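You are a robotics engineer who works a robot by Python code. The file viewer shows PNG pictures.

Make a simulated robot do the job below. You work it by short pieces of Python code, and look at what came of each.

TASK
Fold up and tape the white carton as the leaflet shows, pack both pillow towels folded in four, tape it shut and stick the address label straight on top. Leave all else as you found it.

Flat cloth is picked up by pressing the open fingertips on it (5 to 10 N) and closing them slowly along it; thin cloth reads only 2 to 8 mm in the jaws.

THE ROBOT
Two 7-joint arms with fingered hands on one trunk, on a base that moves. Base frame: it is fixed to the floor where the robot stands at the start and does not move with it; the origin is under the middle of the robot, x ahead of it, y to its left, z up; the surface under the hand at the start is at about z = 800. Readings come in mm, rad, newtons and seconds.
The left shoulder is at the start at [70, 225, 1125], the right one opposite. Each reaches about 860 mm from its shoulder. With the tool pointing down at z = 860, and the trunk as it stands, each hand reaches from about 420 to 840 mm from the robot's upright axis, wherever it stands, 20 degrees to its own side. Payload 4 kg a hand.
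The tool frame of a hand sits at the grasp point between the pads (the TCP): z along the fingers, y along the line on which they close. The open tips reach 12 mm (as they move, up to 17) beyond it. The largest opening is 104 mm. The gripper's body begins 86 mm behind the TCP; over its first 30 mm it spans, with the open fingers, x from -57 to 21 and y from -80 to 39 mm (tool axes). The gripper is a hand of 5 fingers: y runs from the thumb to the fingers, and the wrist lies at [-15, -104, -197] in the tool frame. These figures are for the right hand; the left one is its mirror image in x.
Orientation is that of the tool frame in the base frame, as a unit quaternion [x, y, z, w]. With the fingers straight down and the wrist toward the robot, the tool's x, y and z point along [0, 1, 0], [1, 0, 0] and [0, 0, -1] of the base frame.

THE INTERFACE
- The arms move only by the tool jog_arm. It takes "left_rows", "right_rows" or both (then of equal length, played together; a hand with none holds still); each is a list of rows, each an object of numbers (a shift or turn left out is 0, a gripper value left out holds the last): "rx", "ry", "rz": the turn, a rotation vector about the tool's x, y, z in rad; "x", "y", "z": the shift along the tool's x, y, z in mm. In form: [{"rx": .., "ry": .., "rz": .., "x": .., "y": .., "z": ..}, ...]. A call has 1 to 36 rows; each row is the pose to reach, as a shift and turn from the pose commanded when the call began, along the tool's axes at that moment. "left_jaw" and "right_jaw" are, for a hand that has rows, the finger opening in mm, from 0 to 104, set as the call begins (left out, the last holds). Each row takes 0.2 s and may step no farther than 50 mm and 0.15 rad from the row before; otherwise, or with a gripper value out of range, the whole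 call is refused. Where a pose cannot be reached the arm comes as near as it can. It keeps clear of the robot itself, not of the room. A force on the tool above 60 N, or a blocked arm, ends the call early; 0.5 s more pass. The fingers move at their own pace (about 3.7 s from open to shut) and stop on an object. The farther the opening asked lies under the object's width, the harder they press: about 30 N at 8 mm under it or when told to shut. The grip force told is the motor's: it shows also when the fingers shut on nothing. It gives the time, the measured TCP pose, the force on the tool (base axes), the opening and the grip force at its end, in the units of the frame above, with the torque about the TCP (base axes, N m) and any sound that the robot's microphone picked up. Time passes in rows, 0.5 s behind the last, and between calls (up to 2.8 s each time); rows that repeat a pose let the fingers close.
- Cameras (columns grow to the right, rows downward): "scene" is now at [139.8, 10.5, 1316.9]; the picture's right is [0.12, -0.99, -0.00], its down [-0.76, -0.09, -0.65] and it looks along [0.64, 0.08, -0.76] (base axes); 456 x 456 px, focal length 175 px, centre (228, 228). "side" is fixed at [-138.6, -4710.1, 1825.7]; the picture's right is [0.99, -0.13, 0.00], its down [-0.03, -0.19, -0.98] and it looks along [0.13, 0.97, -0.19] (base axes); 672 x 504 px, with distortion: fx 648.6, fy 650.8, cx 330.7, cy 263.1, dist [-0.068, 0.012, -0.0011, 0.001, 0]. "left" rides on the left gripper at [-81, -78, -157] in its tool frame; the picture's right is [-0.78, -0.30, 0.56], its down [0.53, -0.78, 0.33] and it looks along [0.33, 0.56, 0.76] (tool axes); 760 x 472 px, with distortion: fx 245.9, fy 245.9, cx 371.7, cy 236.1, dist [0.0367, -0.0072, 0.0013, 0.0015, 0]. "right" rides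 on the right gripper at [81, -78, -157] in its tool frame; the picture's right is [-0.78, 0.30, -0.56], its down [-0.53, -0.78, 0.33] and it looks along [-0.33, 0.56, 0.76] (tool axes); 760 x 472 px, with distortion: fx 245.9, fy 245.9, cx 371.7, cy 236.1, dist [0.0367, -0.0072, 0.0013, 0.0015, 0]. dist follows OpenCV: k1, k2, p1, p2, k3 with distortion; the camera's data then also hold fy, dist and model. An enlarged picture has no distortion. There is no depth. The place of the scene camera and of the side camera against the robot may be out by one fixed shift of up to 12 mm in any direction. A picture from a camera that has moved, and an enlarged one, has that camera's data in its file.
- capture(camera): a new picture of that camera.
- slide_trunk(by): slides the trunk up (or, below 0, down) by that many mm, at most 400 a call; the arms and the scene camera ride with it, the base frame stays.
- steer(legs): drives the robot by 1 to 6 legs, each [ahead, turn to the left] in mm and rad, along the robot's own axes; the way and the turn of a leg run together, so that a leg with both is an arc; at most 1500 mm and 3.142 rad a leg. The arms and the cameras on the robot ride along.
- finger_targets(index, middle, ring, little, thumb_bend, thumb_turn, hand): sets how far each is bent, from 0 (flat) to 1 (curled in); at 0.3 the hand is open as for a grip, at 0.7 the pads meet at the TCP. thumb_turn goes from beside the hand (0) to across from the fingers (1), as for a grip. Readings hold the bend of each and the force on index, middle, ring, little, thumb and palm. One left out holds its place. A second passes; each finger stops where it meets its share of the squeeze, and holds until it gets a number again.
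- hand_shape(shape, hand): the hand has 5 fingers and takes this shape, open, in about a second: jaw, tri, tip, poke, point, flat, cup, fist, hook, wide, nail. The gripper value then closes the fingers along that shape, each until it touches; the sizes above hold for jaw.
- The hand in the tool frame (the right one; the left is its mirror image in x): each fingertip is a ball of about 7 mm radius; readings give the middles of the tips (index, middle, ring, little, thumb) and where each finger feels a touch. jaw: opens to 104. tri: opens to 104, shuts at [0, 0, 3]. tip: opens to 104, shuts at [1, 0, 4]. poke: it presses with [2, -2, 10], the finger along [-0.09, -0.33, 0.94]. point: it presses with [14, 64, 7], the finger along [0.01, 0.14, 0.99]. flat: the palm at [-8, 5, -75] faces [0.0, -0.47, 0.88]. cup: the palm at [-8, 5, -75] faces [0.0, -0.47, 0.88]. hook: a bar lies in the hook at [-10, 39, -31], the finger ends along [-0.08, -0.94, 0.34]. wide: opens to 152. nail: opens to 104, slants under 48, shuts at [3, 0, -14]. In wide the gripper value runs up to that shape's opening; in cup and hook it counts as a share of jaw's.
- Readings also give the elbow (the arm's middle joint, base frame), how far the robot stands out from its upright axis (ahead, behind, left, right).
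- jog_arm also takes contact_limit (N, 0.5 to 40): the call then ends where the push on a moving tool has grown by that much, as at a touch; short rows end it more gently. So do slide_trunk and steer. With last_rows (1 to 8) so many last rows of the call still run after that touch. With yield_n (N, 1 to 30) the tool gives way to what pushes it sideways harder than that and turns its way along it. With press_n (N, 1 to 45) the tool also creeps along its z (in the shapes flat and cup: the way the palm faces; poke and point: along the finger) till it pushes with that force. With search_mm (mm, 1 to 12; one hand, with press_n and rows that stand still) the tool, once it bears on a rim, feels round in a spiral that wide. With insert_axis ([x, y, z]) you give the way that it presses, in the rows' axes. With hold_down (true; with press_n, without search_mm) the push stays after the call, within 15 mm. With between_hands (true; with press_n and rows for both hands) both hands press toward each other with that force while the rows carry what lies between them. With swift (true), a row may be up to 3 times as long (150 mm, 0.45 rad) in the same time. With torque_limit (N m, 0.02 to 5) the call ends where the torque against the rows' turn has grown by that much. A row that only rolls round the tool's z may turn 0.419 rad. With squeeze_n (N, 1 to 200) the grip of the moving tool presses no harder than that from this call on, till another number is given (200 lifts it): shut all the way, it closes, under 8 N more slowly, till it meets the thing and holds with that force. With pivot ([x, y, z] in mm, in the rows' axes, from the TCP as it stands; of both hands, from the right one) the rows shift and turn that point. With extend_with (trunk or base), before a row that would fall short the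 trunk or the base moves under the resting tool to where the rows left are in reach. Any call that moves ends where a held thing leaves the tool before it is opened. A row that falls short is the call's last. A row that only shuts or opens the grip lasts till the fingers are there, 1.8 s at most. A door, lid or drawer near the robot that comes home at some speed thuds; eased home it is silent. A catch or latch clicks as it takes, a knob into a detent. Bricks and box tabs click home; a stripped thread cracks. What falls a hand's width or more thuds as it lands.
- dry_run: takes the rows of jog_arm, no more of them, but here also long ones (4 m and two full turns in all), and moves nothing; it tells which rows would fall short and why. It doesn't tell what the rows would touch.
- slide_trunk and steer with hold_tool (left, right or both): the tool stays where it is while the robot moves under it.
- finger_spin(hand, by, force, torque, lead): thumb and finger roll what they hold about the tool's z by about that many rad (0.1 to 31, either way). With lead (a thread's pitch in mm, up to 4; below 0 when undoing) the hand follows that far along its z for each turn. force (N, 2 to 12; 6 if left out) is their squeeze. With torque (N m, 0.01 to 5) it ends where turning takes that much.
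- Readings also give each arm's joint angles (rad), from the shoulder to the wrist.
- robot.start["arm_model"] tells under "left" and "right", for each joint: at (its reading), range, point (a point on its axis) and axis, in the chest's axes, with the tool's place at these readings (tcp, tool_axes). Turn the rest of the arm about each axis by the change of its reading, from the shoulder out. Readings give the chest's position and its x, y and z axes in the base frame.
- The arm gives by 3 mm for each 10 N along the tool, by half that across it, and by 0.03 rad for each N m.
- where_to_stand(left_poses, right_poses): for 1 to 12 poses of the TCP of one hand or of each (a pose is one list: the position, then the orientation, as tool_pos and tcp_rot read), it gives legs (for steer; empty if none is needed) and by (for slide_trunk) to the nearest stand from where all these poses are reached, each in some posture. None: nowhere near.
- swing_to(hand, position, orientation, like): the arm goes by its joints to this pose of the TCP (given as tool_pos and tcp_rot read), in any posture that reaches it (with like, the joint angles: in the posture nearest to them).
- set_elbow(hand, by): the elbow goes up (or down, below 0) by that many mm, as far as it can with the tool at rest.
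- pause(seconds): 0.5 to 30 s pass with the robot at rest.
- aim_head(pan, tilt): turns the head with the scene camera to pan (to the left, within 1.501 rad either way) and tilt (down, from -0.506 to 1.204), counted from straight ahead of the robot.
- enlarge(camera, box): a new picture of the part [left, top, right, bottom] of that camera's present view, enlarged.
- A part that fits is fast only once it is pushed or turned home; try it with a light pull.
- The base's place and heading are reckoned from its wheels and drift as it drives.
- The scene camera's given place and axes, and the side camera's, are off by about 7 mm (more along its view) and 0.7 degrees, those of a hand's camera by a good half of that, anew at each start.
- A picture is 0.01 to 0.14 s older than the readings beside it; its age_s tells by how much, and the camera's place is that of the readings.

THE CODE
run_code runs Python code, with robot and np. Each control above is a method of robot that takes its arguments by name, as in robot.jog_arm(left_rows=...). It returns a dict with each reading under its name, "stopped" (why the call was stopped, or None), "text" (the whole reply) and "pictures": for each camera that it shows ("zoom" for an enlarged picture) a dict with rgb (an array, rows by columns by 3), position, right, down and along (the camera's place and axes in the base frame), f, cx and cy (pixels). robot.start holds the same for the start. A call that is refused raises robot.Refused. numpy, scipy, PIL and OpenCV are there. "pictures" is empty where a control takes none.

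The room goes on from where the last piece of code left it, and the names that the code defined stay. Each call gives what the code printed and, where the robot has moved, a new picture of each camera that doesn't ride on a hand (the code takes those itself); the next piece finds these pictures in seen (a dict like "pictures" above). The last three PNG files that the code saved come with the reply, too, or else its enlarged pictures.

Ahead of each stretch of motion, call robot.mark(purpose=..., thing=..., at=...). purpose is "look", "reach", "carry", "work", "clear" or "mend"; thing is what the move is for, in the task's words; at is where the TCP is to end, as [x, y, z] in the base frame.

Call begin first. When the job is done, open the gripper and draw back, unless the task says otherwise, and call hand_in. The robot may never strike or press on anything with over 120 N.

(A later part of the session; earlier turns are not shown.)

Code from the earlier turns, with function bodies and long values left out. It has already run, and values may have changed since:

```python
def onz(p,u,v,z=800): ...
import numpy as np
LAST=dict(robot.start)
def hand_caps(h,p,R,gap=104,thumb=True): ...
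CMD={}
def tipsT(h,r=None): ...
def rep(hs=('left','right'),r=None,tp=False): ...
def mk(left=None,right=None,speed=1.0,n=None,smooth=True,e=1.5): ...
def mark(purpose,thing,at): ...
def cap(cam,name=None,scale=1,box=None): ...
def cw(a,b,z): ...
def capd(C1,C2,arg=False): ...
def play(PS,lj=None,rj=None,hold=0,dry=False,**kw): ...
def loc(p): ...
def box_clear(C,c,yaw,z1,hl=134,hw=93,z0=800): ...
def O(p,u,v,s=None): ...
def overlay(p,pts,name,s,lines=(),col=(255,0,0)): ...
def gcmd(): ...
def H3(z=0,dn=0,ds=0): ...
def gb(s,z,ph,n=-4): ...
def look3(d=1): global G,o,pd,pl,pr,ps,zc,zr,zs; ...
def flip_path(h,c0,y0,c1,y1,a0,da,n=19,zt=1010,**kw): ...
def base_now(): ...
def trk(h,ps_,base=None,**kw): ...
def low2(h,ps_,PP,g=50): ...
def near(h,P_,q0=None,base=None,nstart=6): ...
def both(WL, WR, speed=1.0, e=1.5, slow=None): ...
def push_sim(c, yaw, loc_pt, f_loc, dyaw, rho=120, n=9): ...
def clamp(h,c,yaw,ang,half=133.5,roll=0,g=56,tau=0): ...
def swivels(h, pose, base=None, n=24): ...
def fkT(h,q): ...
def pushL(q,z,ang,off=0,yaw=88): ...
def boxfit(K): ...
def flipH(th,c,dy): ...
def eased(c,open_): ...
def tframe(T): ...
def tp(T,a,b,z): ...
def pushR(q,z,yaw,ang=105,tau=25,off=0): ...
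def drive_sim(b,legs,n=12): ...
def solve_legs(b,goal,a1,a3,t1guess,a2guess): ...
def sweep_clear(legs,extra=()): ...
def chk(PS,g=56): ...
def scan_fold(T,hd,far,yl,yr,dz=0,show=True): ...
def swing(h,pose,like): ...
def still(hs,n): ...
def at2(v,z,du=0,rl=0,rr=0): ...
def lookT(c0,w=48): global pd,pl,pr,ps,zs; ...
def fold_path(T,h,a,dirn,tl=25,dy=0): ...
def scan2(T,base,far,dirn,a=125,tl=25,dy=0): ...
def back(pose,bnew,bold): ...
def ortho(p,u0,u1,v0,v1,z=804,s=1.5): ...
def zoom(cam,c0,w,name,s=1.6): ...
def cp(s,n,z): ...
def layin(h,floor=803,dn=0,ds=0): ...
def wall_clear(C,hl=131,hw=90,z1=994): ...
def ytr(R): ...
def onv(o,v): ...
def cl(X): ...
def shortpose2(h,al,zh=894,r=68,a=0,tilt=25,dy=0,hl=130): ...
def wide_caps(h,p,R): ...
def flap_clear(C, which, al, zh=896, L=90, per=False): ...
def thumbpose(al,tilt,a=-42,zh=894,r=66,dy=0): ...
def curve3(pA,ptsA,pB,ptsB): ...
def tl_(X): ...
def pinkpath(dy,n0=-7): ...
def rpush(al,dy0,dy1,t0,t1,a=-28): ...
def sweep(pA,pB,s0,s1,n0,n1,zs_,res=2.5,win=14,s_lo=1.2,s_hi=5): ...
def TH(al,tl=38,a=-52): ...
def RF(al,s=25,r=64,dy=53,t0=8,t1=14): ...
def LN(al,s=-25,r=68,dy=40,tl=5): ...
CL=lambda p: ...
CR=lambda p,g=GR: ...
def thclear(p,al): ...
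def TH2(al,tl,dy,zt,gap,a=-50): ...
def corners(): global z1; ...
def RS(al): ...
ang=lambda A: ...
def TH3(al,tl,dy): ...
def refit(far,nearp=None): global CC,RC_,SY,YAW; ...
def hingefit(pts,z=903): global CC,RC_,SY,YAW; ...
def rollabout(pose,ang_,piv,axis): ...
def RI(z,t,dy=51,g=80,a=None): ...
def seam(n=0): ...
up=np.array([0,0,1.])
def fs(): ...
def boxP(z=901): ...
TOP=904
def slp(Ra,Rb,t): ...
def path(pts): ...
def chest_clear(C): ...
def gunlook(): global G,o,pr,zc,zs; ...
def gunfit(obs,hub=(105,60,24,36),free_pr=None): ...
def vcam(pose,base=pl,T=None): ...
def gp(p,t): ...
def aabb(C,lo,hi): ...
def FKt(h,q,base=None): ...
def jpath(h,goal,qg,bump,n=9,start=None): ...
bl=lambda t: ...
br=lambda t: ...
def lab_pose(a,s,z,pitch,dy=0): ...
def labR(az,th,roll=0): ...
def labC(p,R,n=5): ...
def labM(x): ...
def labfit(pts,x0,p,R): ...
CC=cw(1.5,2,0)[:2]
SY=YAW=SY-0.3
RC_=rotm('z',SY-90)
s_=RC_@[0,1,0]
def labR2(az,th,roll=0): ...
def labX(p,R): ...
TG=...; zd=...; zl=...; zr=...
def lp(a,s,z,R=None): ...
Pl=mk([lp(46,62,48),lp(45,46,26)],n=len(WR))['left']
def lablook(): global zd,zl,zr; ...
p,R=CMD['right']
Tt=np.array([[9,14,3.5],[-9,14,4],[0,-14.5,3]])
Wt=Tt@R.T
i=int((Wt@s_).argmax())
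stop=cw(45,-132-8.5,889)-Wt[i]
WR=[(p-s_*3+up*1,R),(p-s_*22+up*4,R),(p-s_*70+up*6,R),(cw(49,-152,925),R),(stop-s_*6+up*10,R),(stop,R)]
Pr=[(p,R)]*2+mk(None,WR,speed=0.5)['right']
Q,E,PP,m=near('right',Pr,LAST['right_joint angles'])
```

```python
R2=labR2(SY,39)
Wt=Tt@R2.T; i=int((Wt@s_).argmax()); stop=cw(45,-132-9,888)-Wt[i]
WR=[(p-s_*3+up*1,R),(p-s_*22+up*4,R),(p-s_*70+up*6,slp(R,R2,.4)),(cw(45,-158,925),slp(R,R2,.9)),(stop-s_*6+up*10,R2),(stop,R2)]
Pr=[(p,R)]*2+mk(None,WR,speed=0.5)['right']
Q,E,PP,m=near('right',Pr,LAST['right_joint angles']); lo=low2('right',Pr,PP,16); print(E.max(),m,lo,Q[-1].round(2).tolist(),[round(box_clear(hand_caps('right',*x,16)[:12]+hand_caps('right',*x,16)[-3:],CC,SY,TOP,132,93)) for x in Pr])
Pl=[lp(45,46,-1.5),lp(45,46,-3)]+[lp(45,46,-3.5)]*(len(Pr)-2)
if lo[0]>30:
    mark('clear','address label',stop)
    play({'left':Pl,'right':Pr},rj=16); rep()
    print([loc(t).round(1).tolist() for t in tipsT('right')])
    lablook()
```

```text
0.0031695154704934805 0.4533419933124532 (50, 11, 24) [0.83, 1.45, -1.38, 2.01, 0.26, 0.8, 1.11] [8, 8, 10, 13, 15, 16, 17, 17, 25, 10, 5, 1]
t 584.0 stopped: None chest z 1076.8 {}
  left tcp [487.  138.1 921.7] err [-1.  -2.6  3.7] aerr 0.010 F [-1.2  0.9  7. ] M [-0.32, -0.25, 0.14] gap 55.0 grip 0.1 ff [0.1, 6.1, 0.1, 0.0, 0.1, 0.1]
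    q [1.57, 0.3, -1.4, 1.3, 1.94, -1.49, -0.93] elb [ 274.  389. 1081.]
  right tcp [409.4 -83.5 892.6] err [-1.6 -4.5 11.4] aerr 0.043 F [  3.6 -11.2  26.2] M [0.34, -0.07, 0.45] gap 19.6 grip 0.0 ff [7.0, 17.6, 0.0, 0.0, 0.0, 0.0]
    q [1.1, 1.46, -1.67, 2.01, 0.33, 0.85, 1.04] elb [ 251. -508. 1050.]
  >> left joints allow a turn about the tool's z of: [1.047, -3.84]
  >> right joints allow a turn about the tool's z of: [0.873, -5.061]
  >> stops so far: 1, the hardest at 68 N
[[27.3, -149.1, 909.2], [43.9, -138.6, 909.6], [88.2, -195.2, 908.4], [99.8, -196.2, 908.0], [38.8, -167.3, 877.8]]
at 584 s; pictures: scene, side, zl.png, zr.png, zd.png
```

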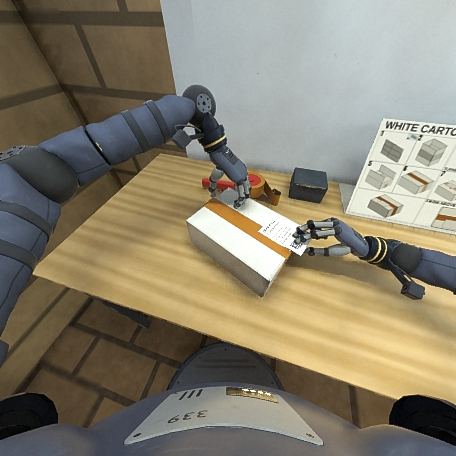

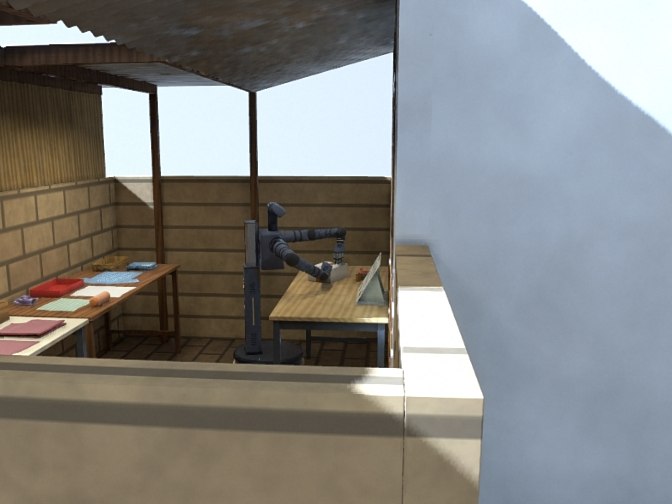

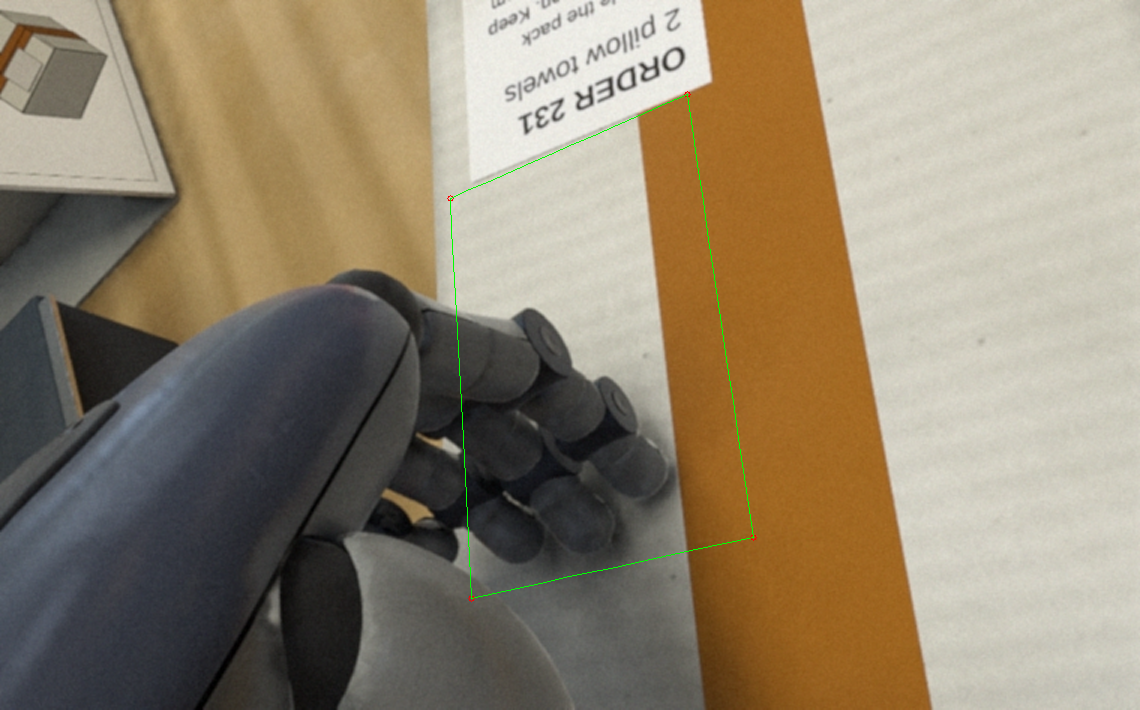

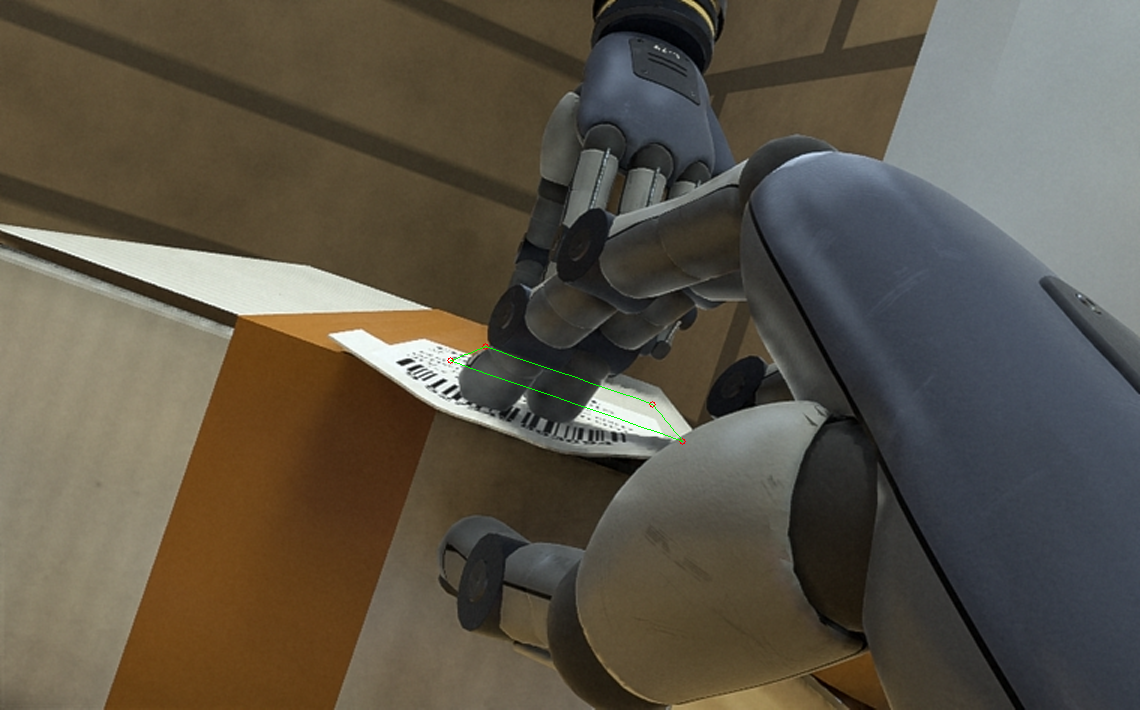

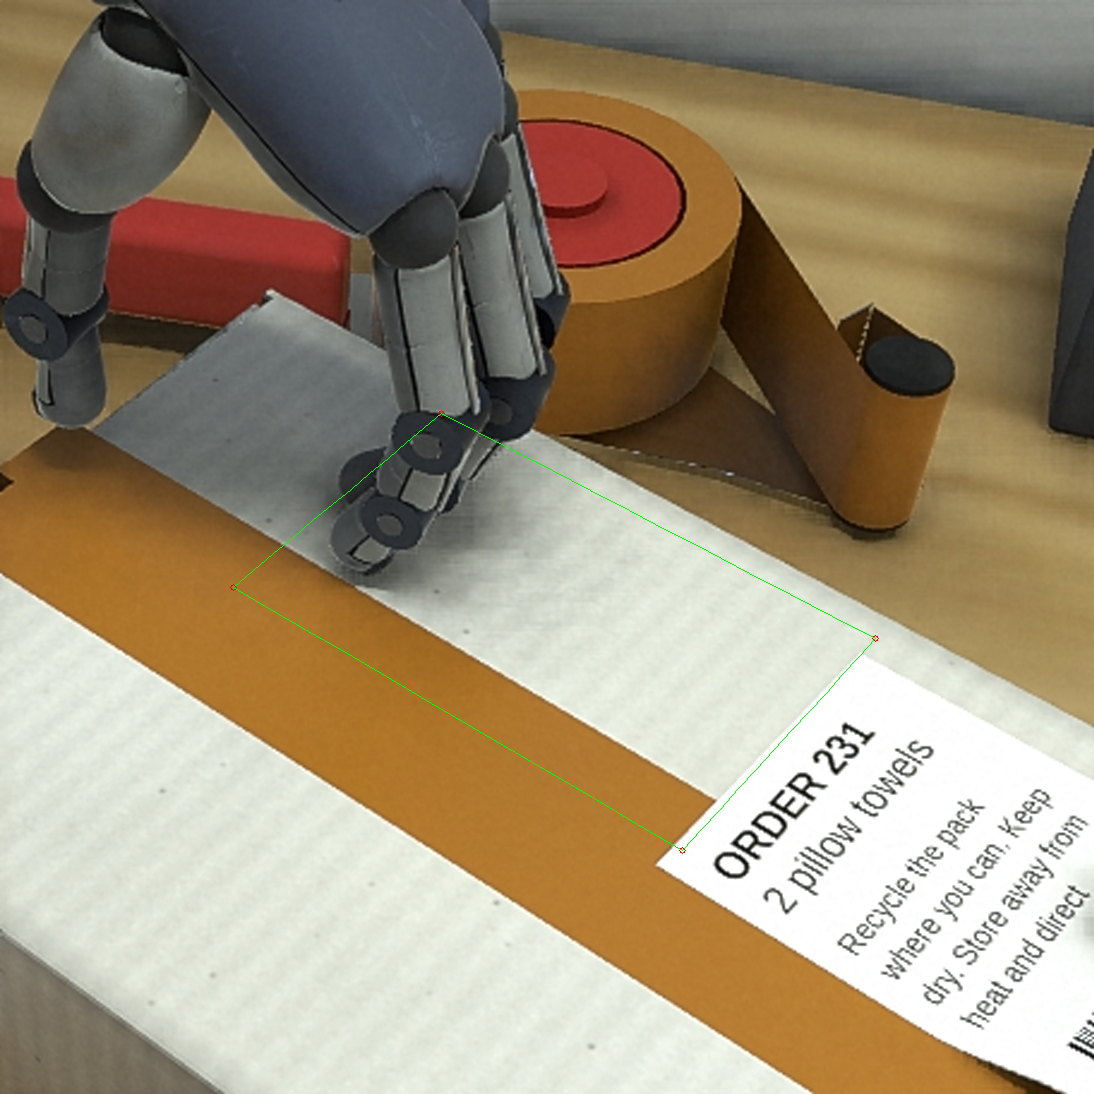

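```python
print(LAST['right_touch'],LAST['right_bend'],LAST['left_touch'])
zd=zoom('scene',cw(45,-110,905),36,'zd.png',2.4)
zs=zoom('side',cw(45,-140,895),16,'zs.png',1.6)
zr=zoom('right',cw(42,-150,903),70,'zr.png',1.5)
pl=cap('left')
```

```text
[[9.3, 16.2, 7.0], [-10.7, 25.4, 14.5], None, None, None] [0.59, 0.54, 0.95, 0.96, 0.64, 1.0] [None, [15.8, 30.1, 12.5], None, None, None]
at 584 s; pictures: zd.png, zs.png, zr.png
```

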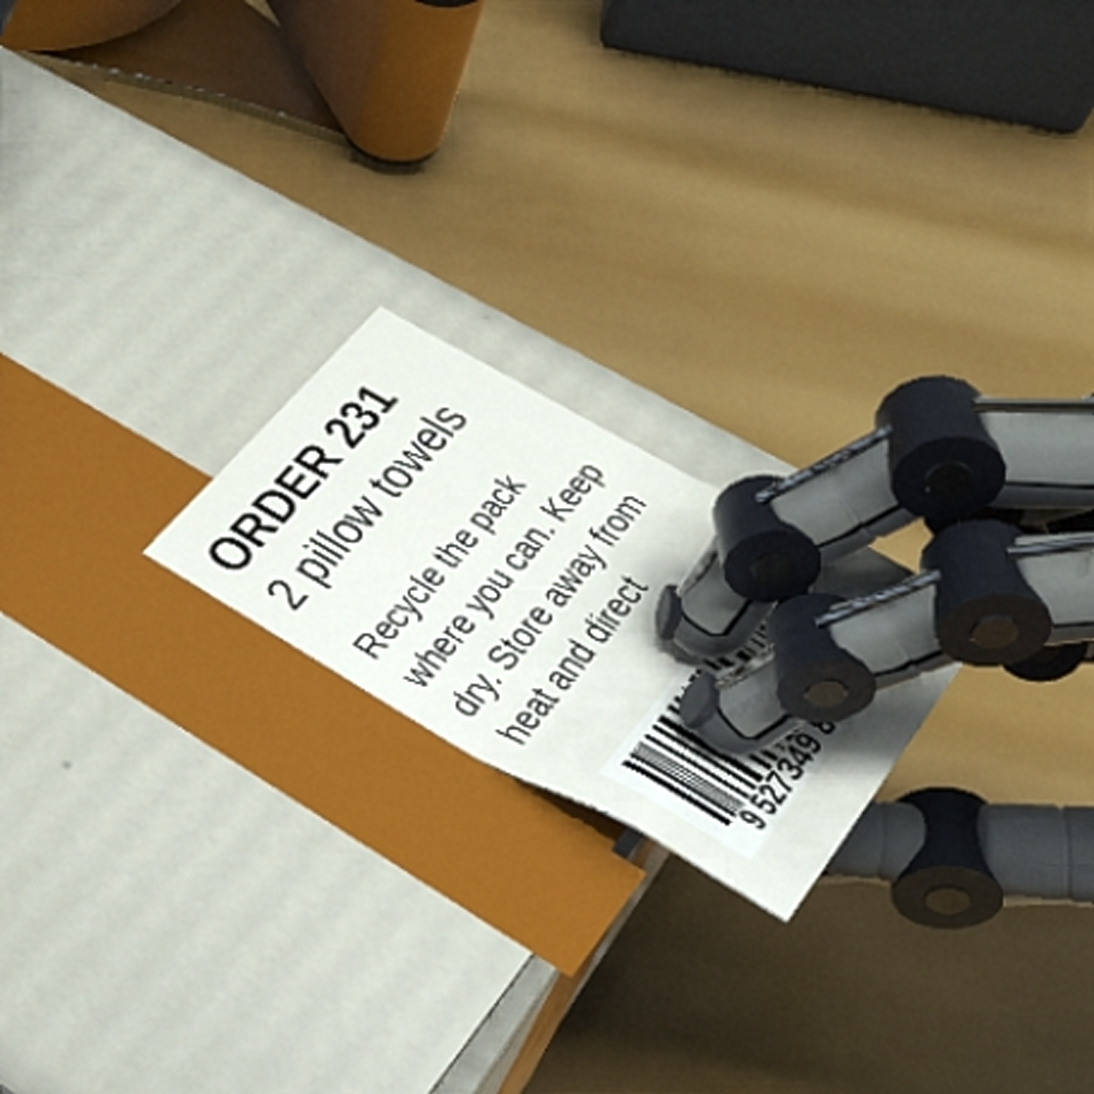

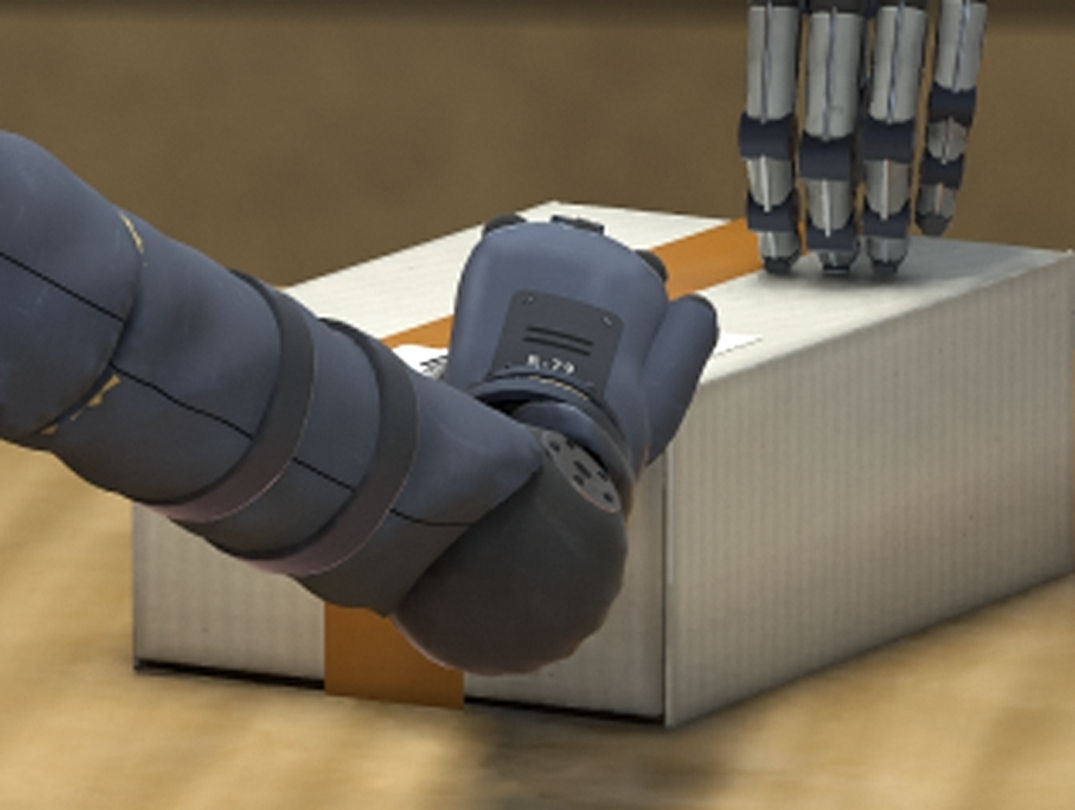

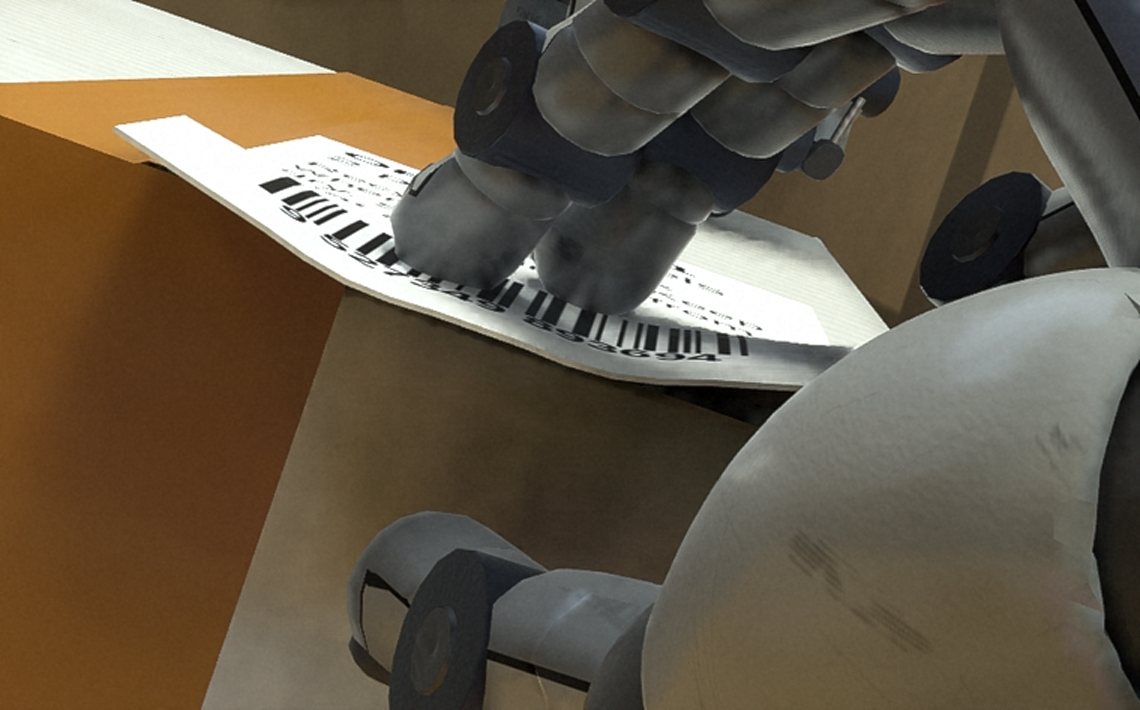

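```python
zc=zoom('scene',cw(0,-10,900),70,'zc.png',2.4)
print('label',[loc(onz(*O(zd,*u),z)).round(1) for u,z in (((144,553),905),((381,307),905),((790,920),910),((500,770),905))])
pl=cap('left','l.png',1.5)
```

```text
label [array([  0.3, -56.1, 905. ]), array([ 76.4, -57.7, 905. ]), array([  -1.2, -169.9,  910. ]), array([  -0.8, -123.1,  905. ])]
at 584 s; pictures: zc.png, l.png
```

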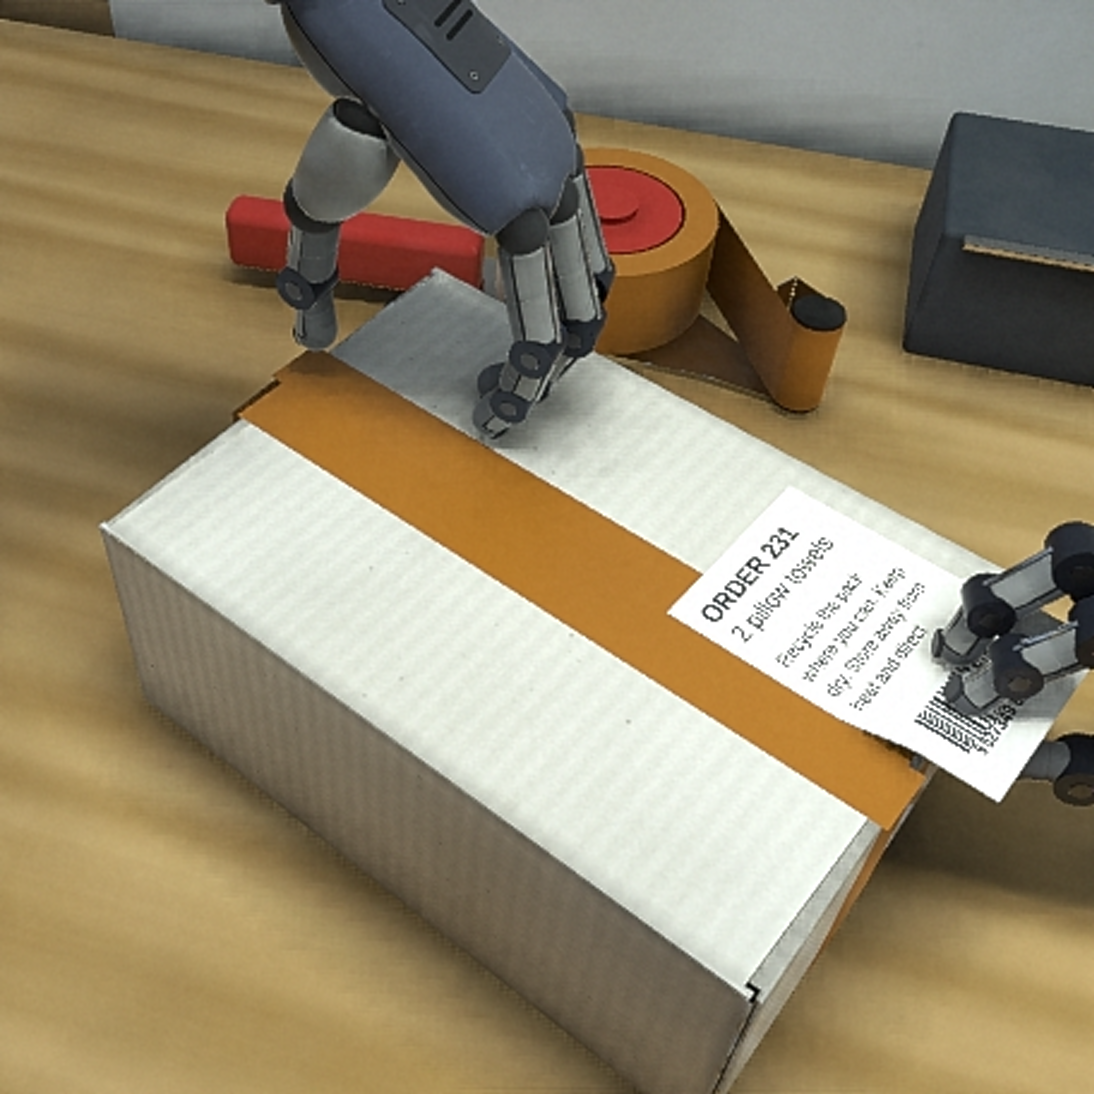

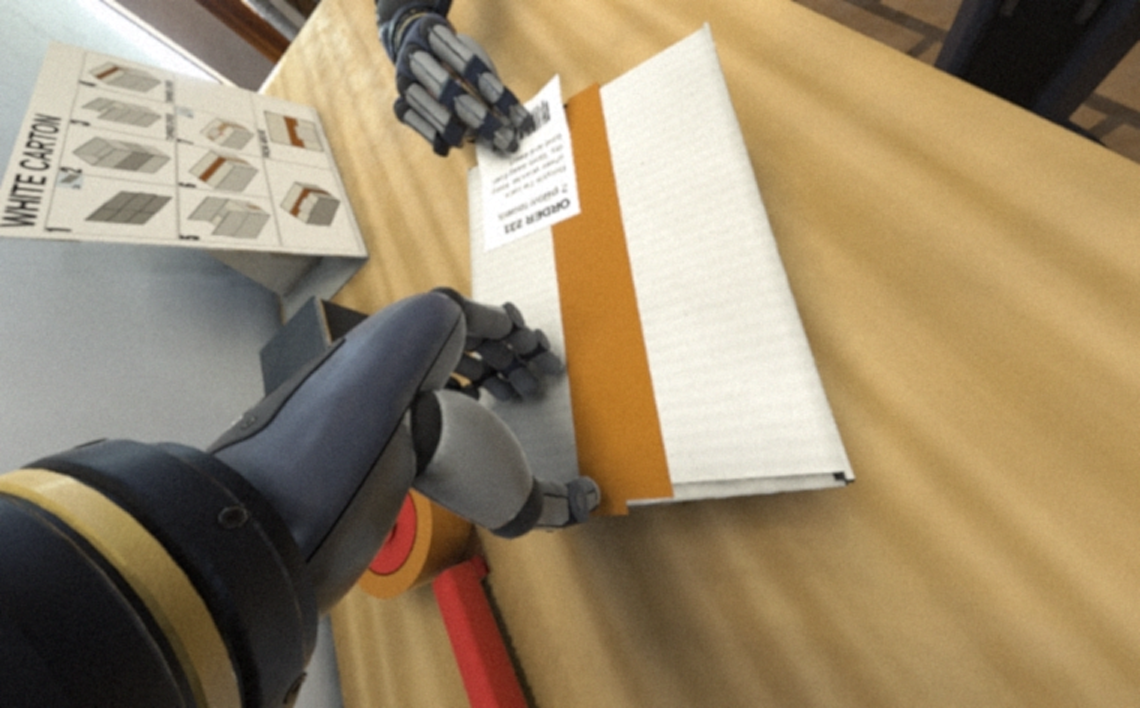

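```python
print([loc(onz(*O(zc,*u),903)).round(1) for u in ((101,527),(754,997),(436,268))],[loc(onz(*O(pl,*u),903)).round(1) for u in ((855,480),(707,24),(469,167))])
Rn=labR2(SY-0.7,27)
pin2=cw(37.5+4,-170.5+11,909)
print([loc(pin2+Rn@t).round(1).tolist() for t in Tt],[loc(pin2+Rn@t).round(1).tolist() for t in ([9,4.5,3.5],[-9,4.5,4],[0,-5.5,3])])
p,R=CMD['right']
Pr=[(p+up*9-s_*1,R),(p+up*17-s_*2,R),(p+up*22-s_*3,slp(R,Rn,.25)),(pin2*.6+p*.4+up*12-s_*2,slp(R,Rn,.65)),(pin2,Rn),(pin2,Rn)]
print([loc(x[0]).round().tolist() for x in Pr])
mark('mend','address label',pin2)
play({'left':[CMD['left']]*len(Pr),'right':Pr}); rep()
print([loc(t).round(1).tolist() for t in tipsT('right')])
zd=zoom('scene',cw(45,-110,905),36,'zd.png',2.4)
zr=zoom('right',cw(42,-150,903),70,'zr.png',1.5)
```

```text
[array([-91.2, 115.3, 903. ]), array([ -94.3, -144.8,  903. ]), array([ 95. , 118.9, 903. ])] [array([-92.1, 112.3, 903. ]), array([ -95.5, -146.9,  903. ]), array([  86.9, -144.9,  903. ])]
[[31.7, -154.6, 922.0], [47.6, -146.8, 918.7], [40.3, -163.0, 894.7]] [[31.8, -158.5, 913.4], [47.7, -150.7, 910.0], [40.2, -159.3, 902.9]]
[[39.0, -157.0, 890.0], [39.0, -158.0, 898.0], [39.0, -159.0, 903.0], [41.0, -160.0, 910.0], [42.0, -160.0, 909.0], [42.0, -160.0, 909.0]]
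t 585.9 stopped: None chest z 1076.5 {}
  left tcp [487.4 140.  922. ] err [-0.6 -0.7  4. ] aerr 0.011 F [-3.9  0.2  9.1] M [-0.04, -0.17, -0.05] gap 57.0 grip 0.0 ff [0.0, 8.0, 0.1, 0.0, 0.0, 0.0]
    q [1.57, 0.31, -1.4, 1.3, 1.94, -1.49, -0.93] elb [ 274.  390. 1081.]
  right tcp [411.8 -84.  908.1] err [ 0.1 -0.5 -0.9] aerr 0.006 F [ 3.7 -0.2  2.4] M [-0.27, 0.05, 0.17] gap 13.9 grip 0.0 ff [0.1, 0.0, 0.1, 0.0, 0.0, 0.0]
    q [1.04, 1.44, -1.66, 1.98, 0.47, 0.99, 0.84] elb [ 256. -506. 1043.]
  >> left joints allow a turn about the tool's z of: [1.047, -3.84]
  >> right joints allow a turn about the tool's z of: [1.222, -4.014]
  >> stops so far: 1, the hardest at 68 N
[[31.3, -154.3, 921.8], [47.7, -151.1, 914.9], [89.9, -197.8, 917.9], [101.5, -198.9, 917.4], [41.0, -164.1, 893.4]]
at 586 s; pictures: scene, side, zd.png, zr.png
```

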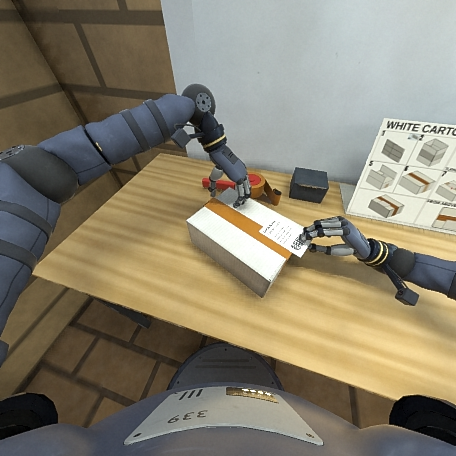

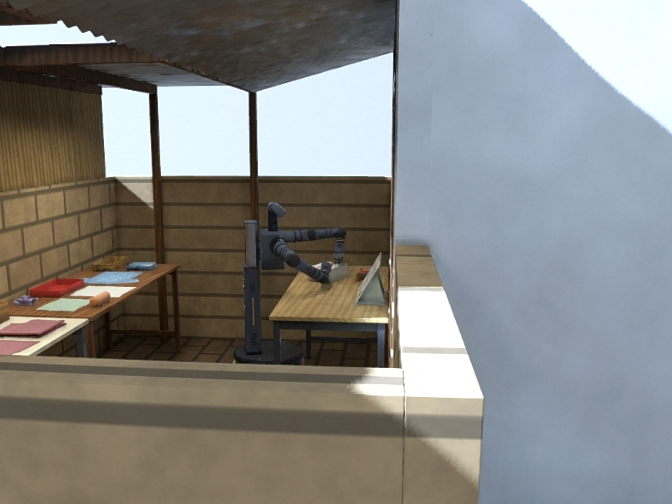

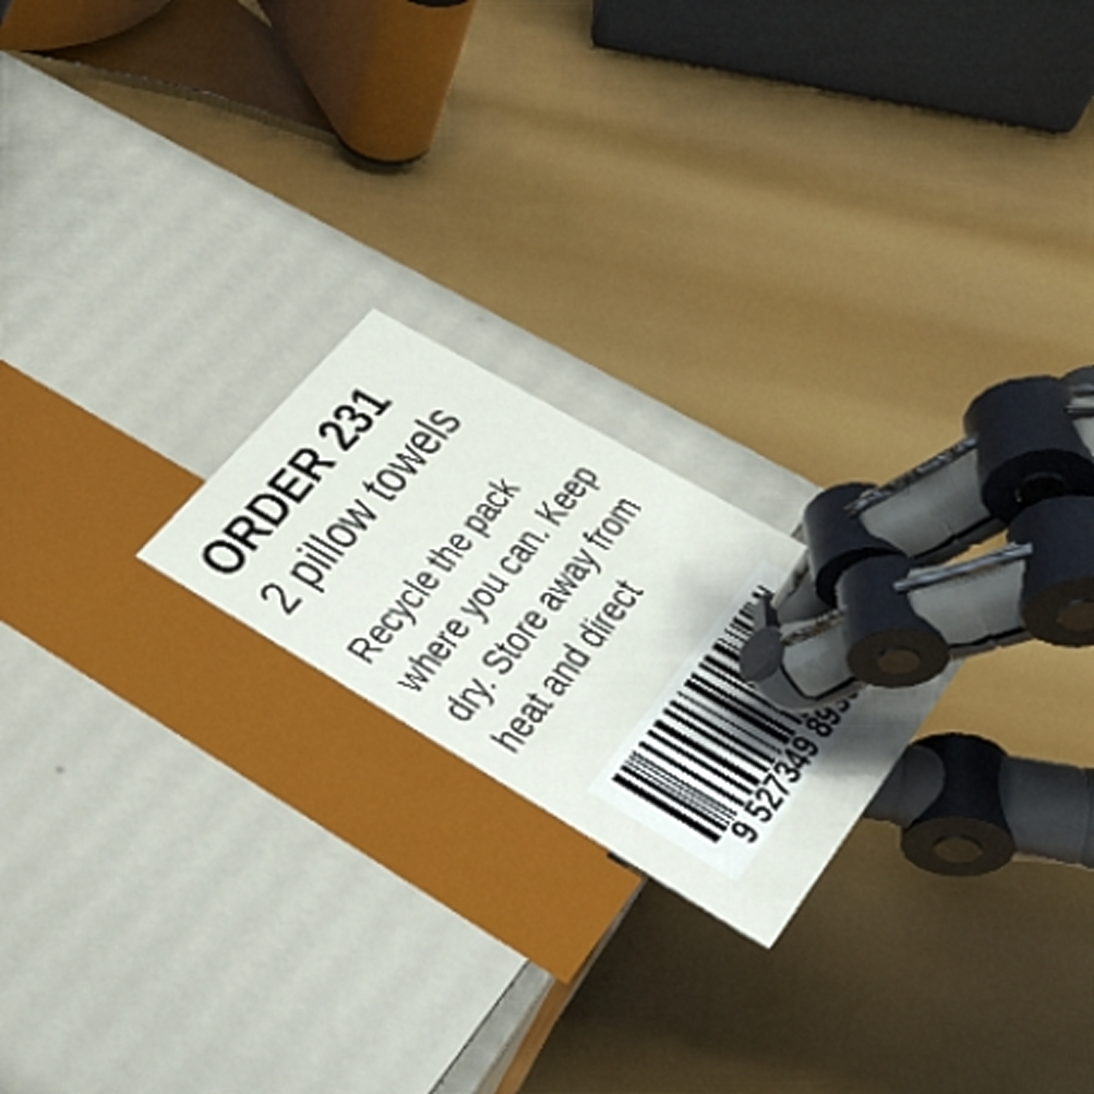

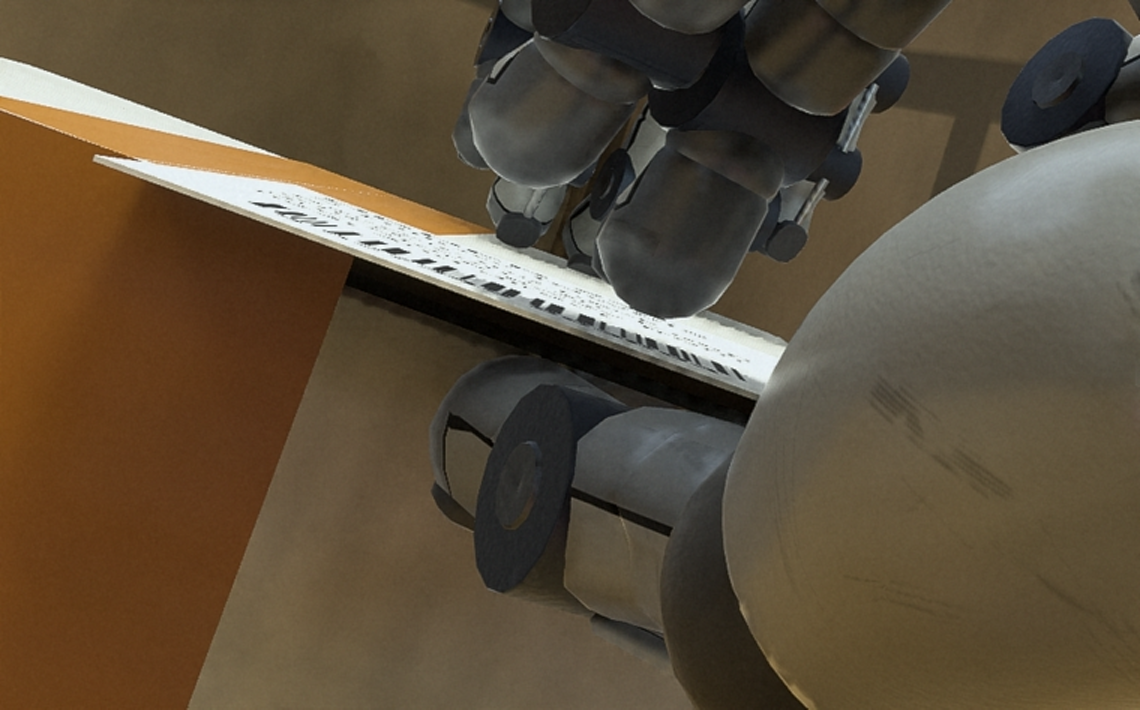

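```python
p,R=pin2+up*2,Rn
mark('mend','address label',p)
play({'left':[CMD['left']]*6,'right':[(p,R)]*6},rj=0,squeeze_n=10); rep(('right',)); print(LAST['right_touch'])
if LAST['right_finger forces'][4]>4:
    Pr=[(p+up*dz+s_*ds,R) for dz,ds in ((3,0.5),(7,1.5),(12,3),(17,4.5),(22,6),(26,7),(28,7.5))]
    mark('mend','address label',Pr[-1][0])
    play({'left':[CMD['left']]*len(Pr),'right':Pr}); rep(); print(LAST['right_touch'])
zd=zoom('scene',cw(45,-110,915),36,'zd.png',2.4)
zr=zoom('right',cw(42,-130,915),110,'zr.png',1.5)
```

```text
t 587.6 stopped: None chest z 1076.6 {}
  right tcp [411.3 -82.7 911.1] err [-0.4  0.9  0.1] aerr 0.007 F [3.6 1.6 3.4] M [-0.29, -0.01, 0.28] gap 0.0 grip 9.9 ff [3.9, 5.6, 0.0, 0.1, 7.4, 0.0]
    q [1.04, 1.44, -1.66, 1.99, 0.48, 0.99, 0.84] elb [ 256. -506. 1044.]
  >> left joints allow a turn about the tool's z of: [1.047, -3.84]
  >> right joints allow a turn about the tool's z of: [1.222, -4.014]
  >> stops so far: 1, the hardest at 68 N
[[8.5, 1.4, 3.8], [-8.5, 2.5, 5.3], None, None, [-0.9, 0.0, 1.8]]
t 589.3 stopped: None chest z 1076.5 {}
  left tcp [487.8 140.4 922.7] err [-0.3 -0.3  4.7] aerr 0.013 F [-4.2 -0.3 10.7] M [-0.01, -0.21, -0.06] gap 58.9 grip 0.1 ff [0.0, 9.7, 0.0, 0.0, 0.0, 0.0]
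    q [1.57, 0.31, -1.4, 1.3, 1.94, -1.49, -0.93] elb [ 274.  390. 1081.]
  right tcp [414.7 -75.8 938. ] err [ 0.1  0.8 -1. ] aerr 0.006 F [4.5 1.7 0.3] M [-0.2, 0.14, 0.08] gap 0.0 grip 10.0 ff [4.4, 3.7, 0.1, 0.1, 8.4, 0.0]
    q [1.08, 1.46, -1.61, 2.04, 0.48, 0.93, 0.91] elb [ 251. -509. 1050.]
  >> left joints allow a turn about the tool's z of: [1.047, -3.84]
  >> right joints allow a turn about the tool's z of: [1.047, -4.014]
  >> stops so far: 1, the hardest at 68 N
[[9.3, 0.9, 2.4], [-9.0, -0.2, 2.8], None, None, [0.5, 0.0, 3.0]]
at 589 s; pictures: scene, side, zd.png, zr.png
```

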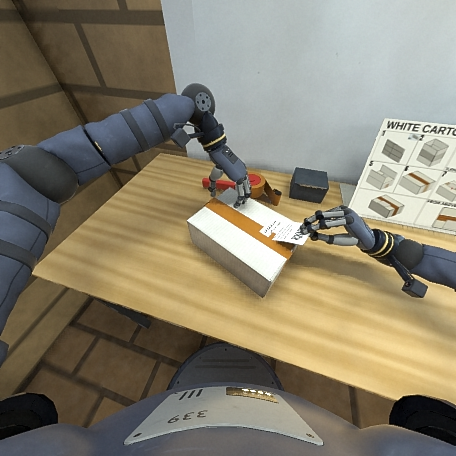

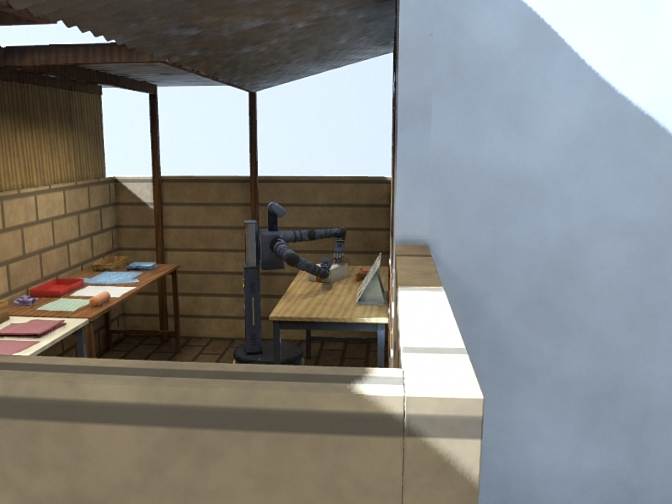

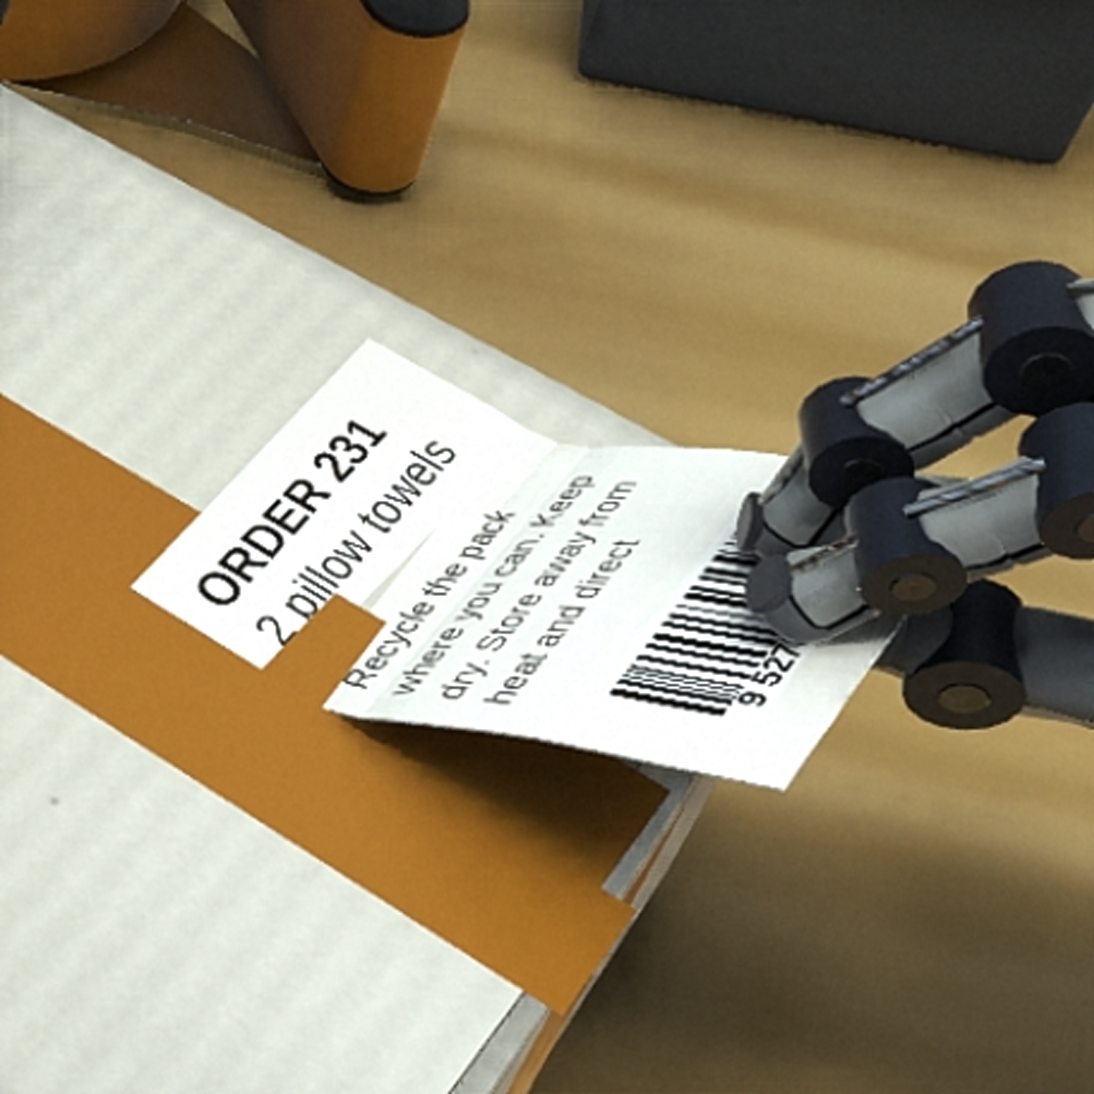

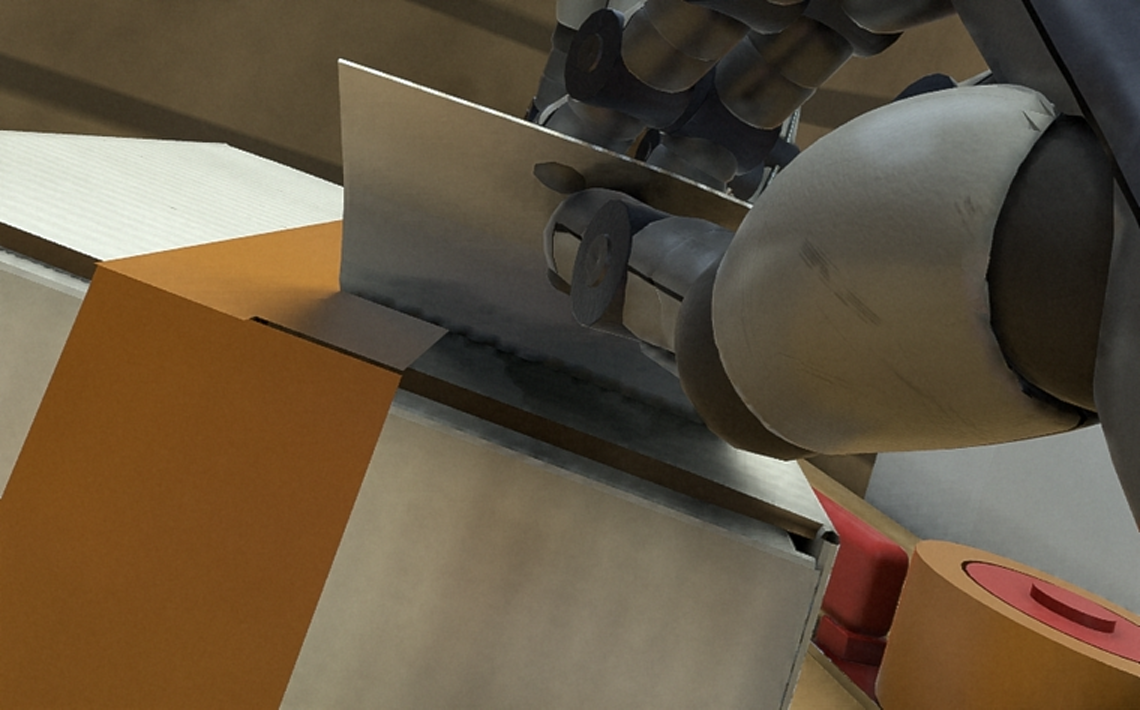

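```python
p,R=CMD['right']
Pr=[(p+up*dz+s_*ds,R) for dz,ds in ((4,1),(8,2),(12,3.5),(17,5.5),(22,7.5),(27,9.5),(32,11.5),(36,13))]
mark('mend','address label',Pr[-1][0])
play({'left':[CMD['left']]*len(Pr),'right':Pr},contact_limit=9); rep(); print(LAST['right_touch'])
zd=zoom('scene',cw(45,-110,925),36,'zd.png',2.4)
zr=zoom('right',cw(42,-115,930),130,'zr.png',1.5)
```

```text
t 592.1 stopped: None chest z 1076.5 {}
  left tcp [488.  137.3 922.4] err [-0.  -3.4  4.4] aerr 0.017 F [-3.8 -3.6  8.2] M [-0.39, -0.31, 0.01] gap 58.6 grip 0.1 ff [0.0, 8.3, 0.0, 0.0, 0.0, 0.1]
    q [1.57, 0.3, -1.4, 1.3, 1.94, -1.49, -0.93] elb [ 274.  389. 1081.]
  right tcp [420.3 -64.6 974.3] err [ 0.7  0.  -0.7] aerr 0.007 F [ 4.  -2.   1.7] M [-0.32, -0.1, 0.12] gap 0.0 grip 10.5 ff [3.7, 3.5, 0.0, 0.1, 8.0, 0.0]
    q [1.14, 1.47, -1.55, 2.09, 0.48, 0.85, 1.0] elb [ 251. -509. 1055.]
  >> left joints allow a turn about the tool's z of: [1.047, -3.84]
  >> right joints allow a turn about the tool's z of: [1.047, -4.189]
  >> stops so far: 1, the hardest at 68 N
[[9.3, 0.4, 3.0], [-9.1, 0.4, 2.9], None, None, [-0.8, 0.6, 2.7]]
at 592 s; pictures: scene, side, zd.png, zr.png
```

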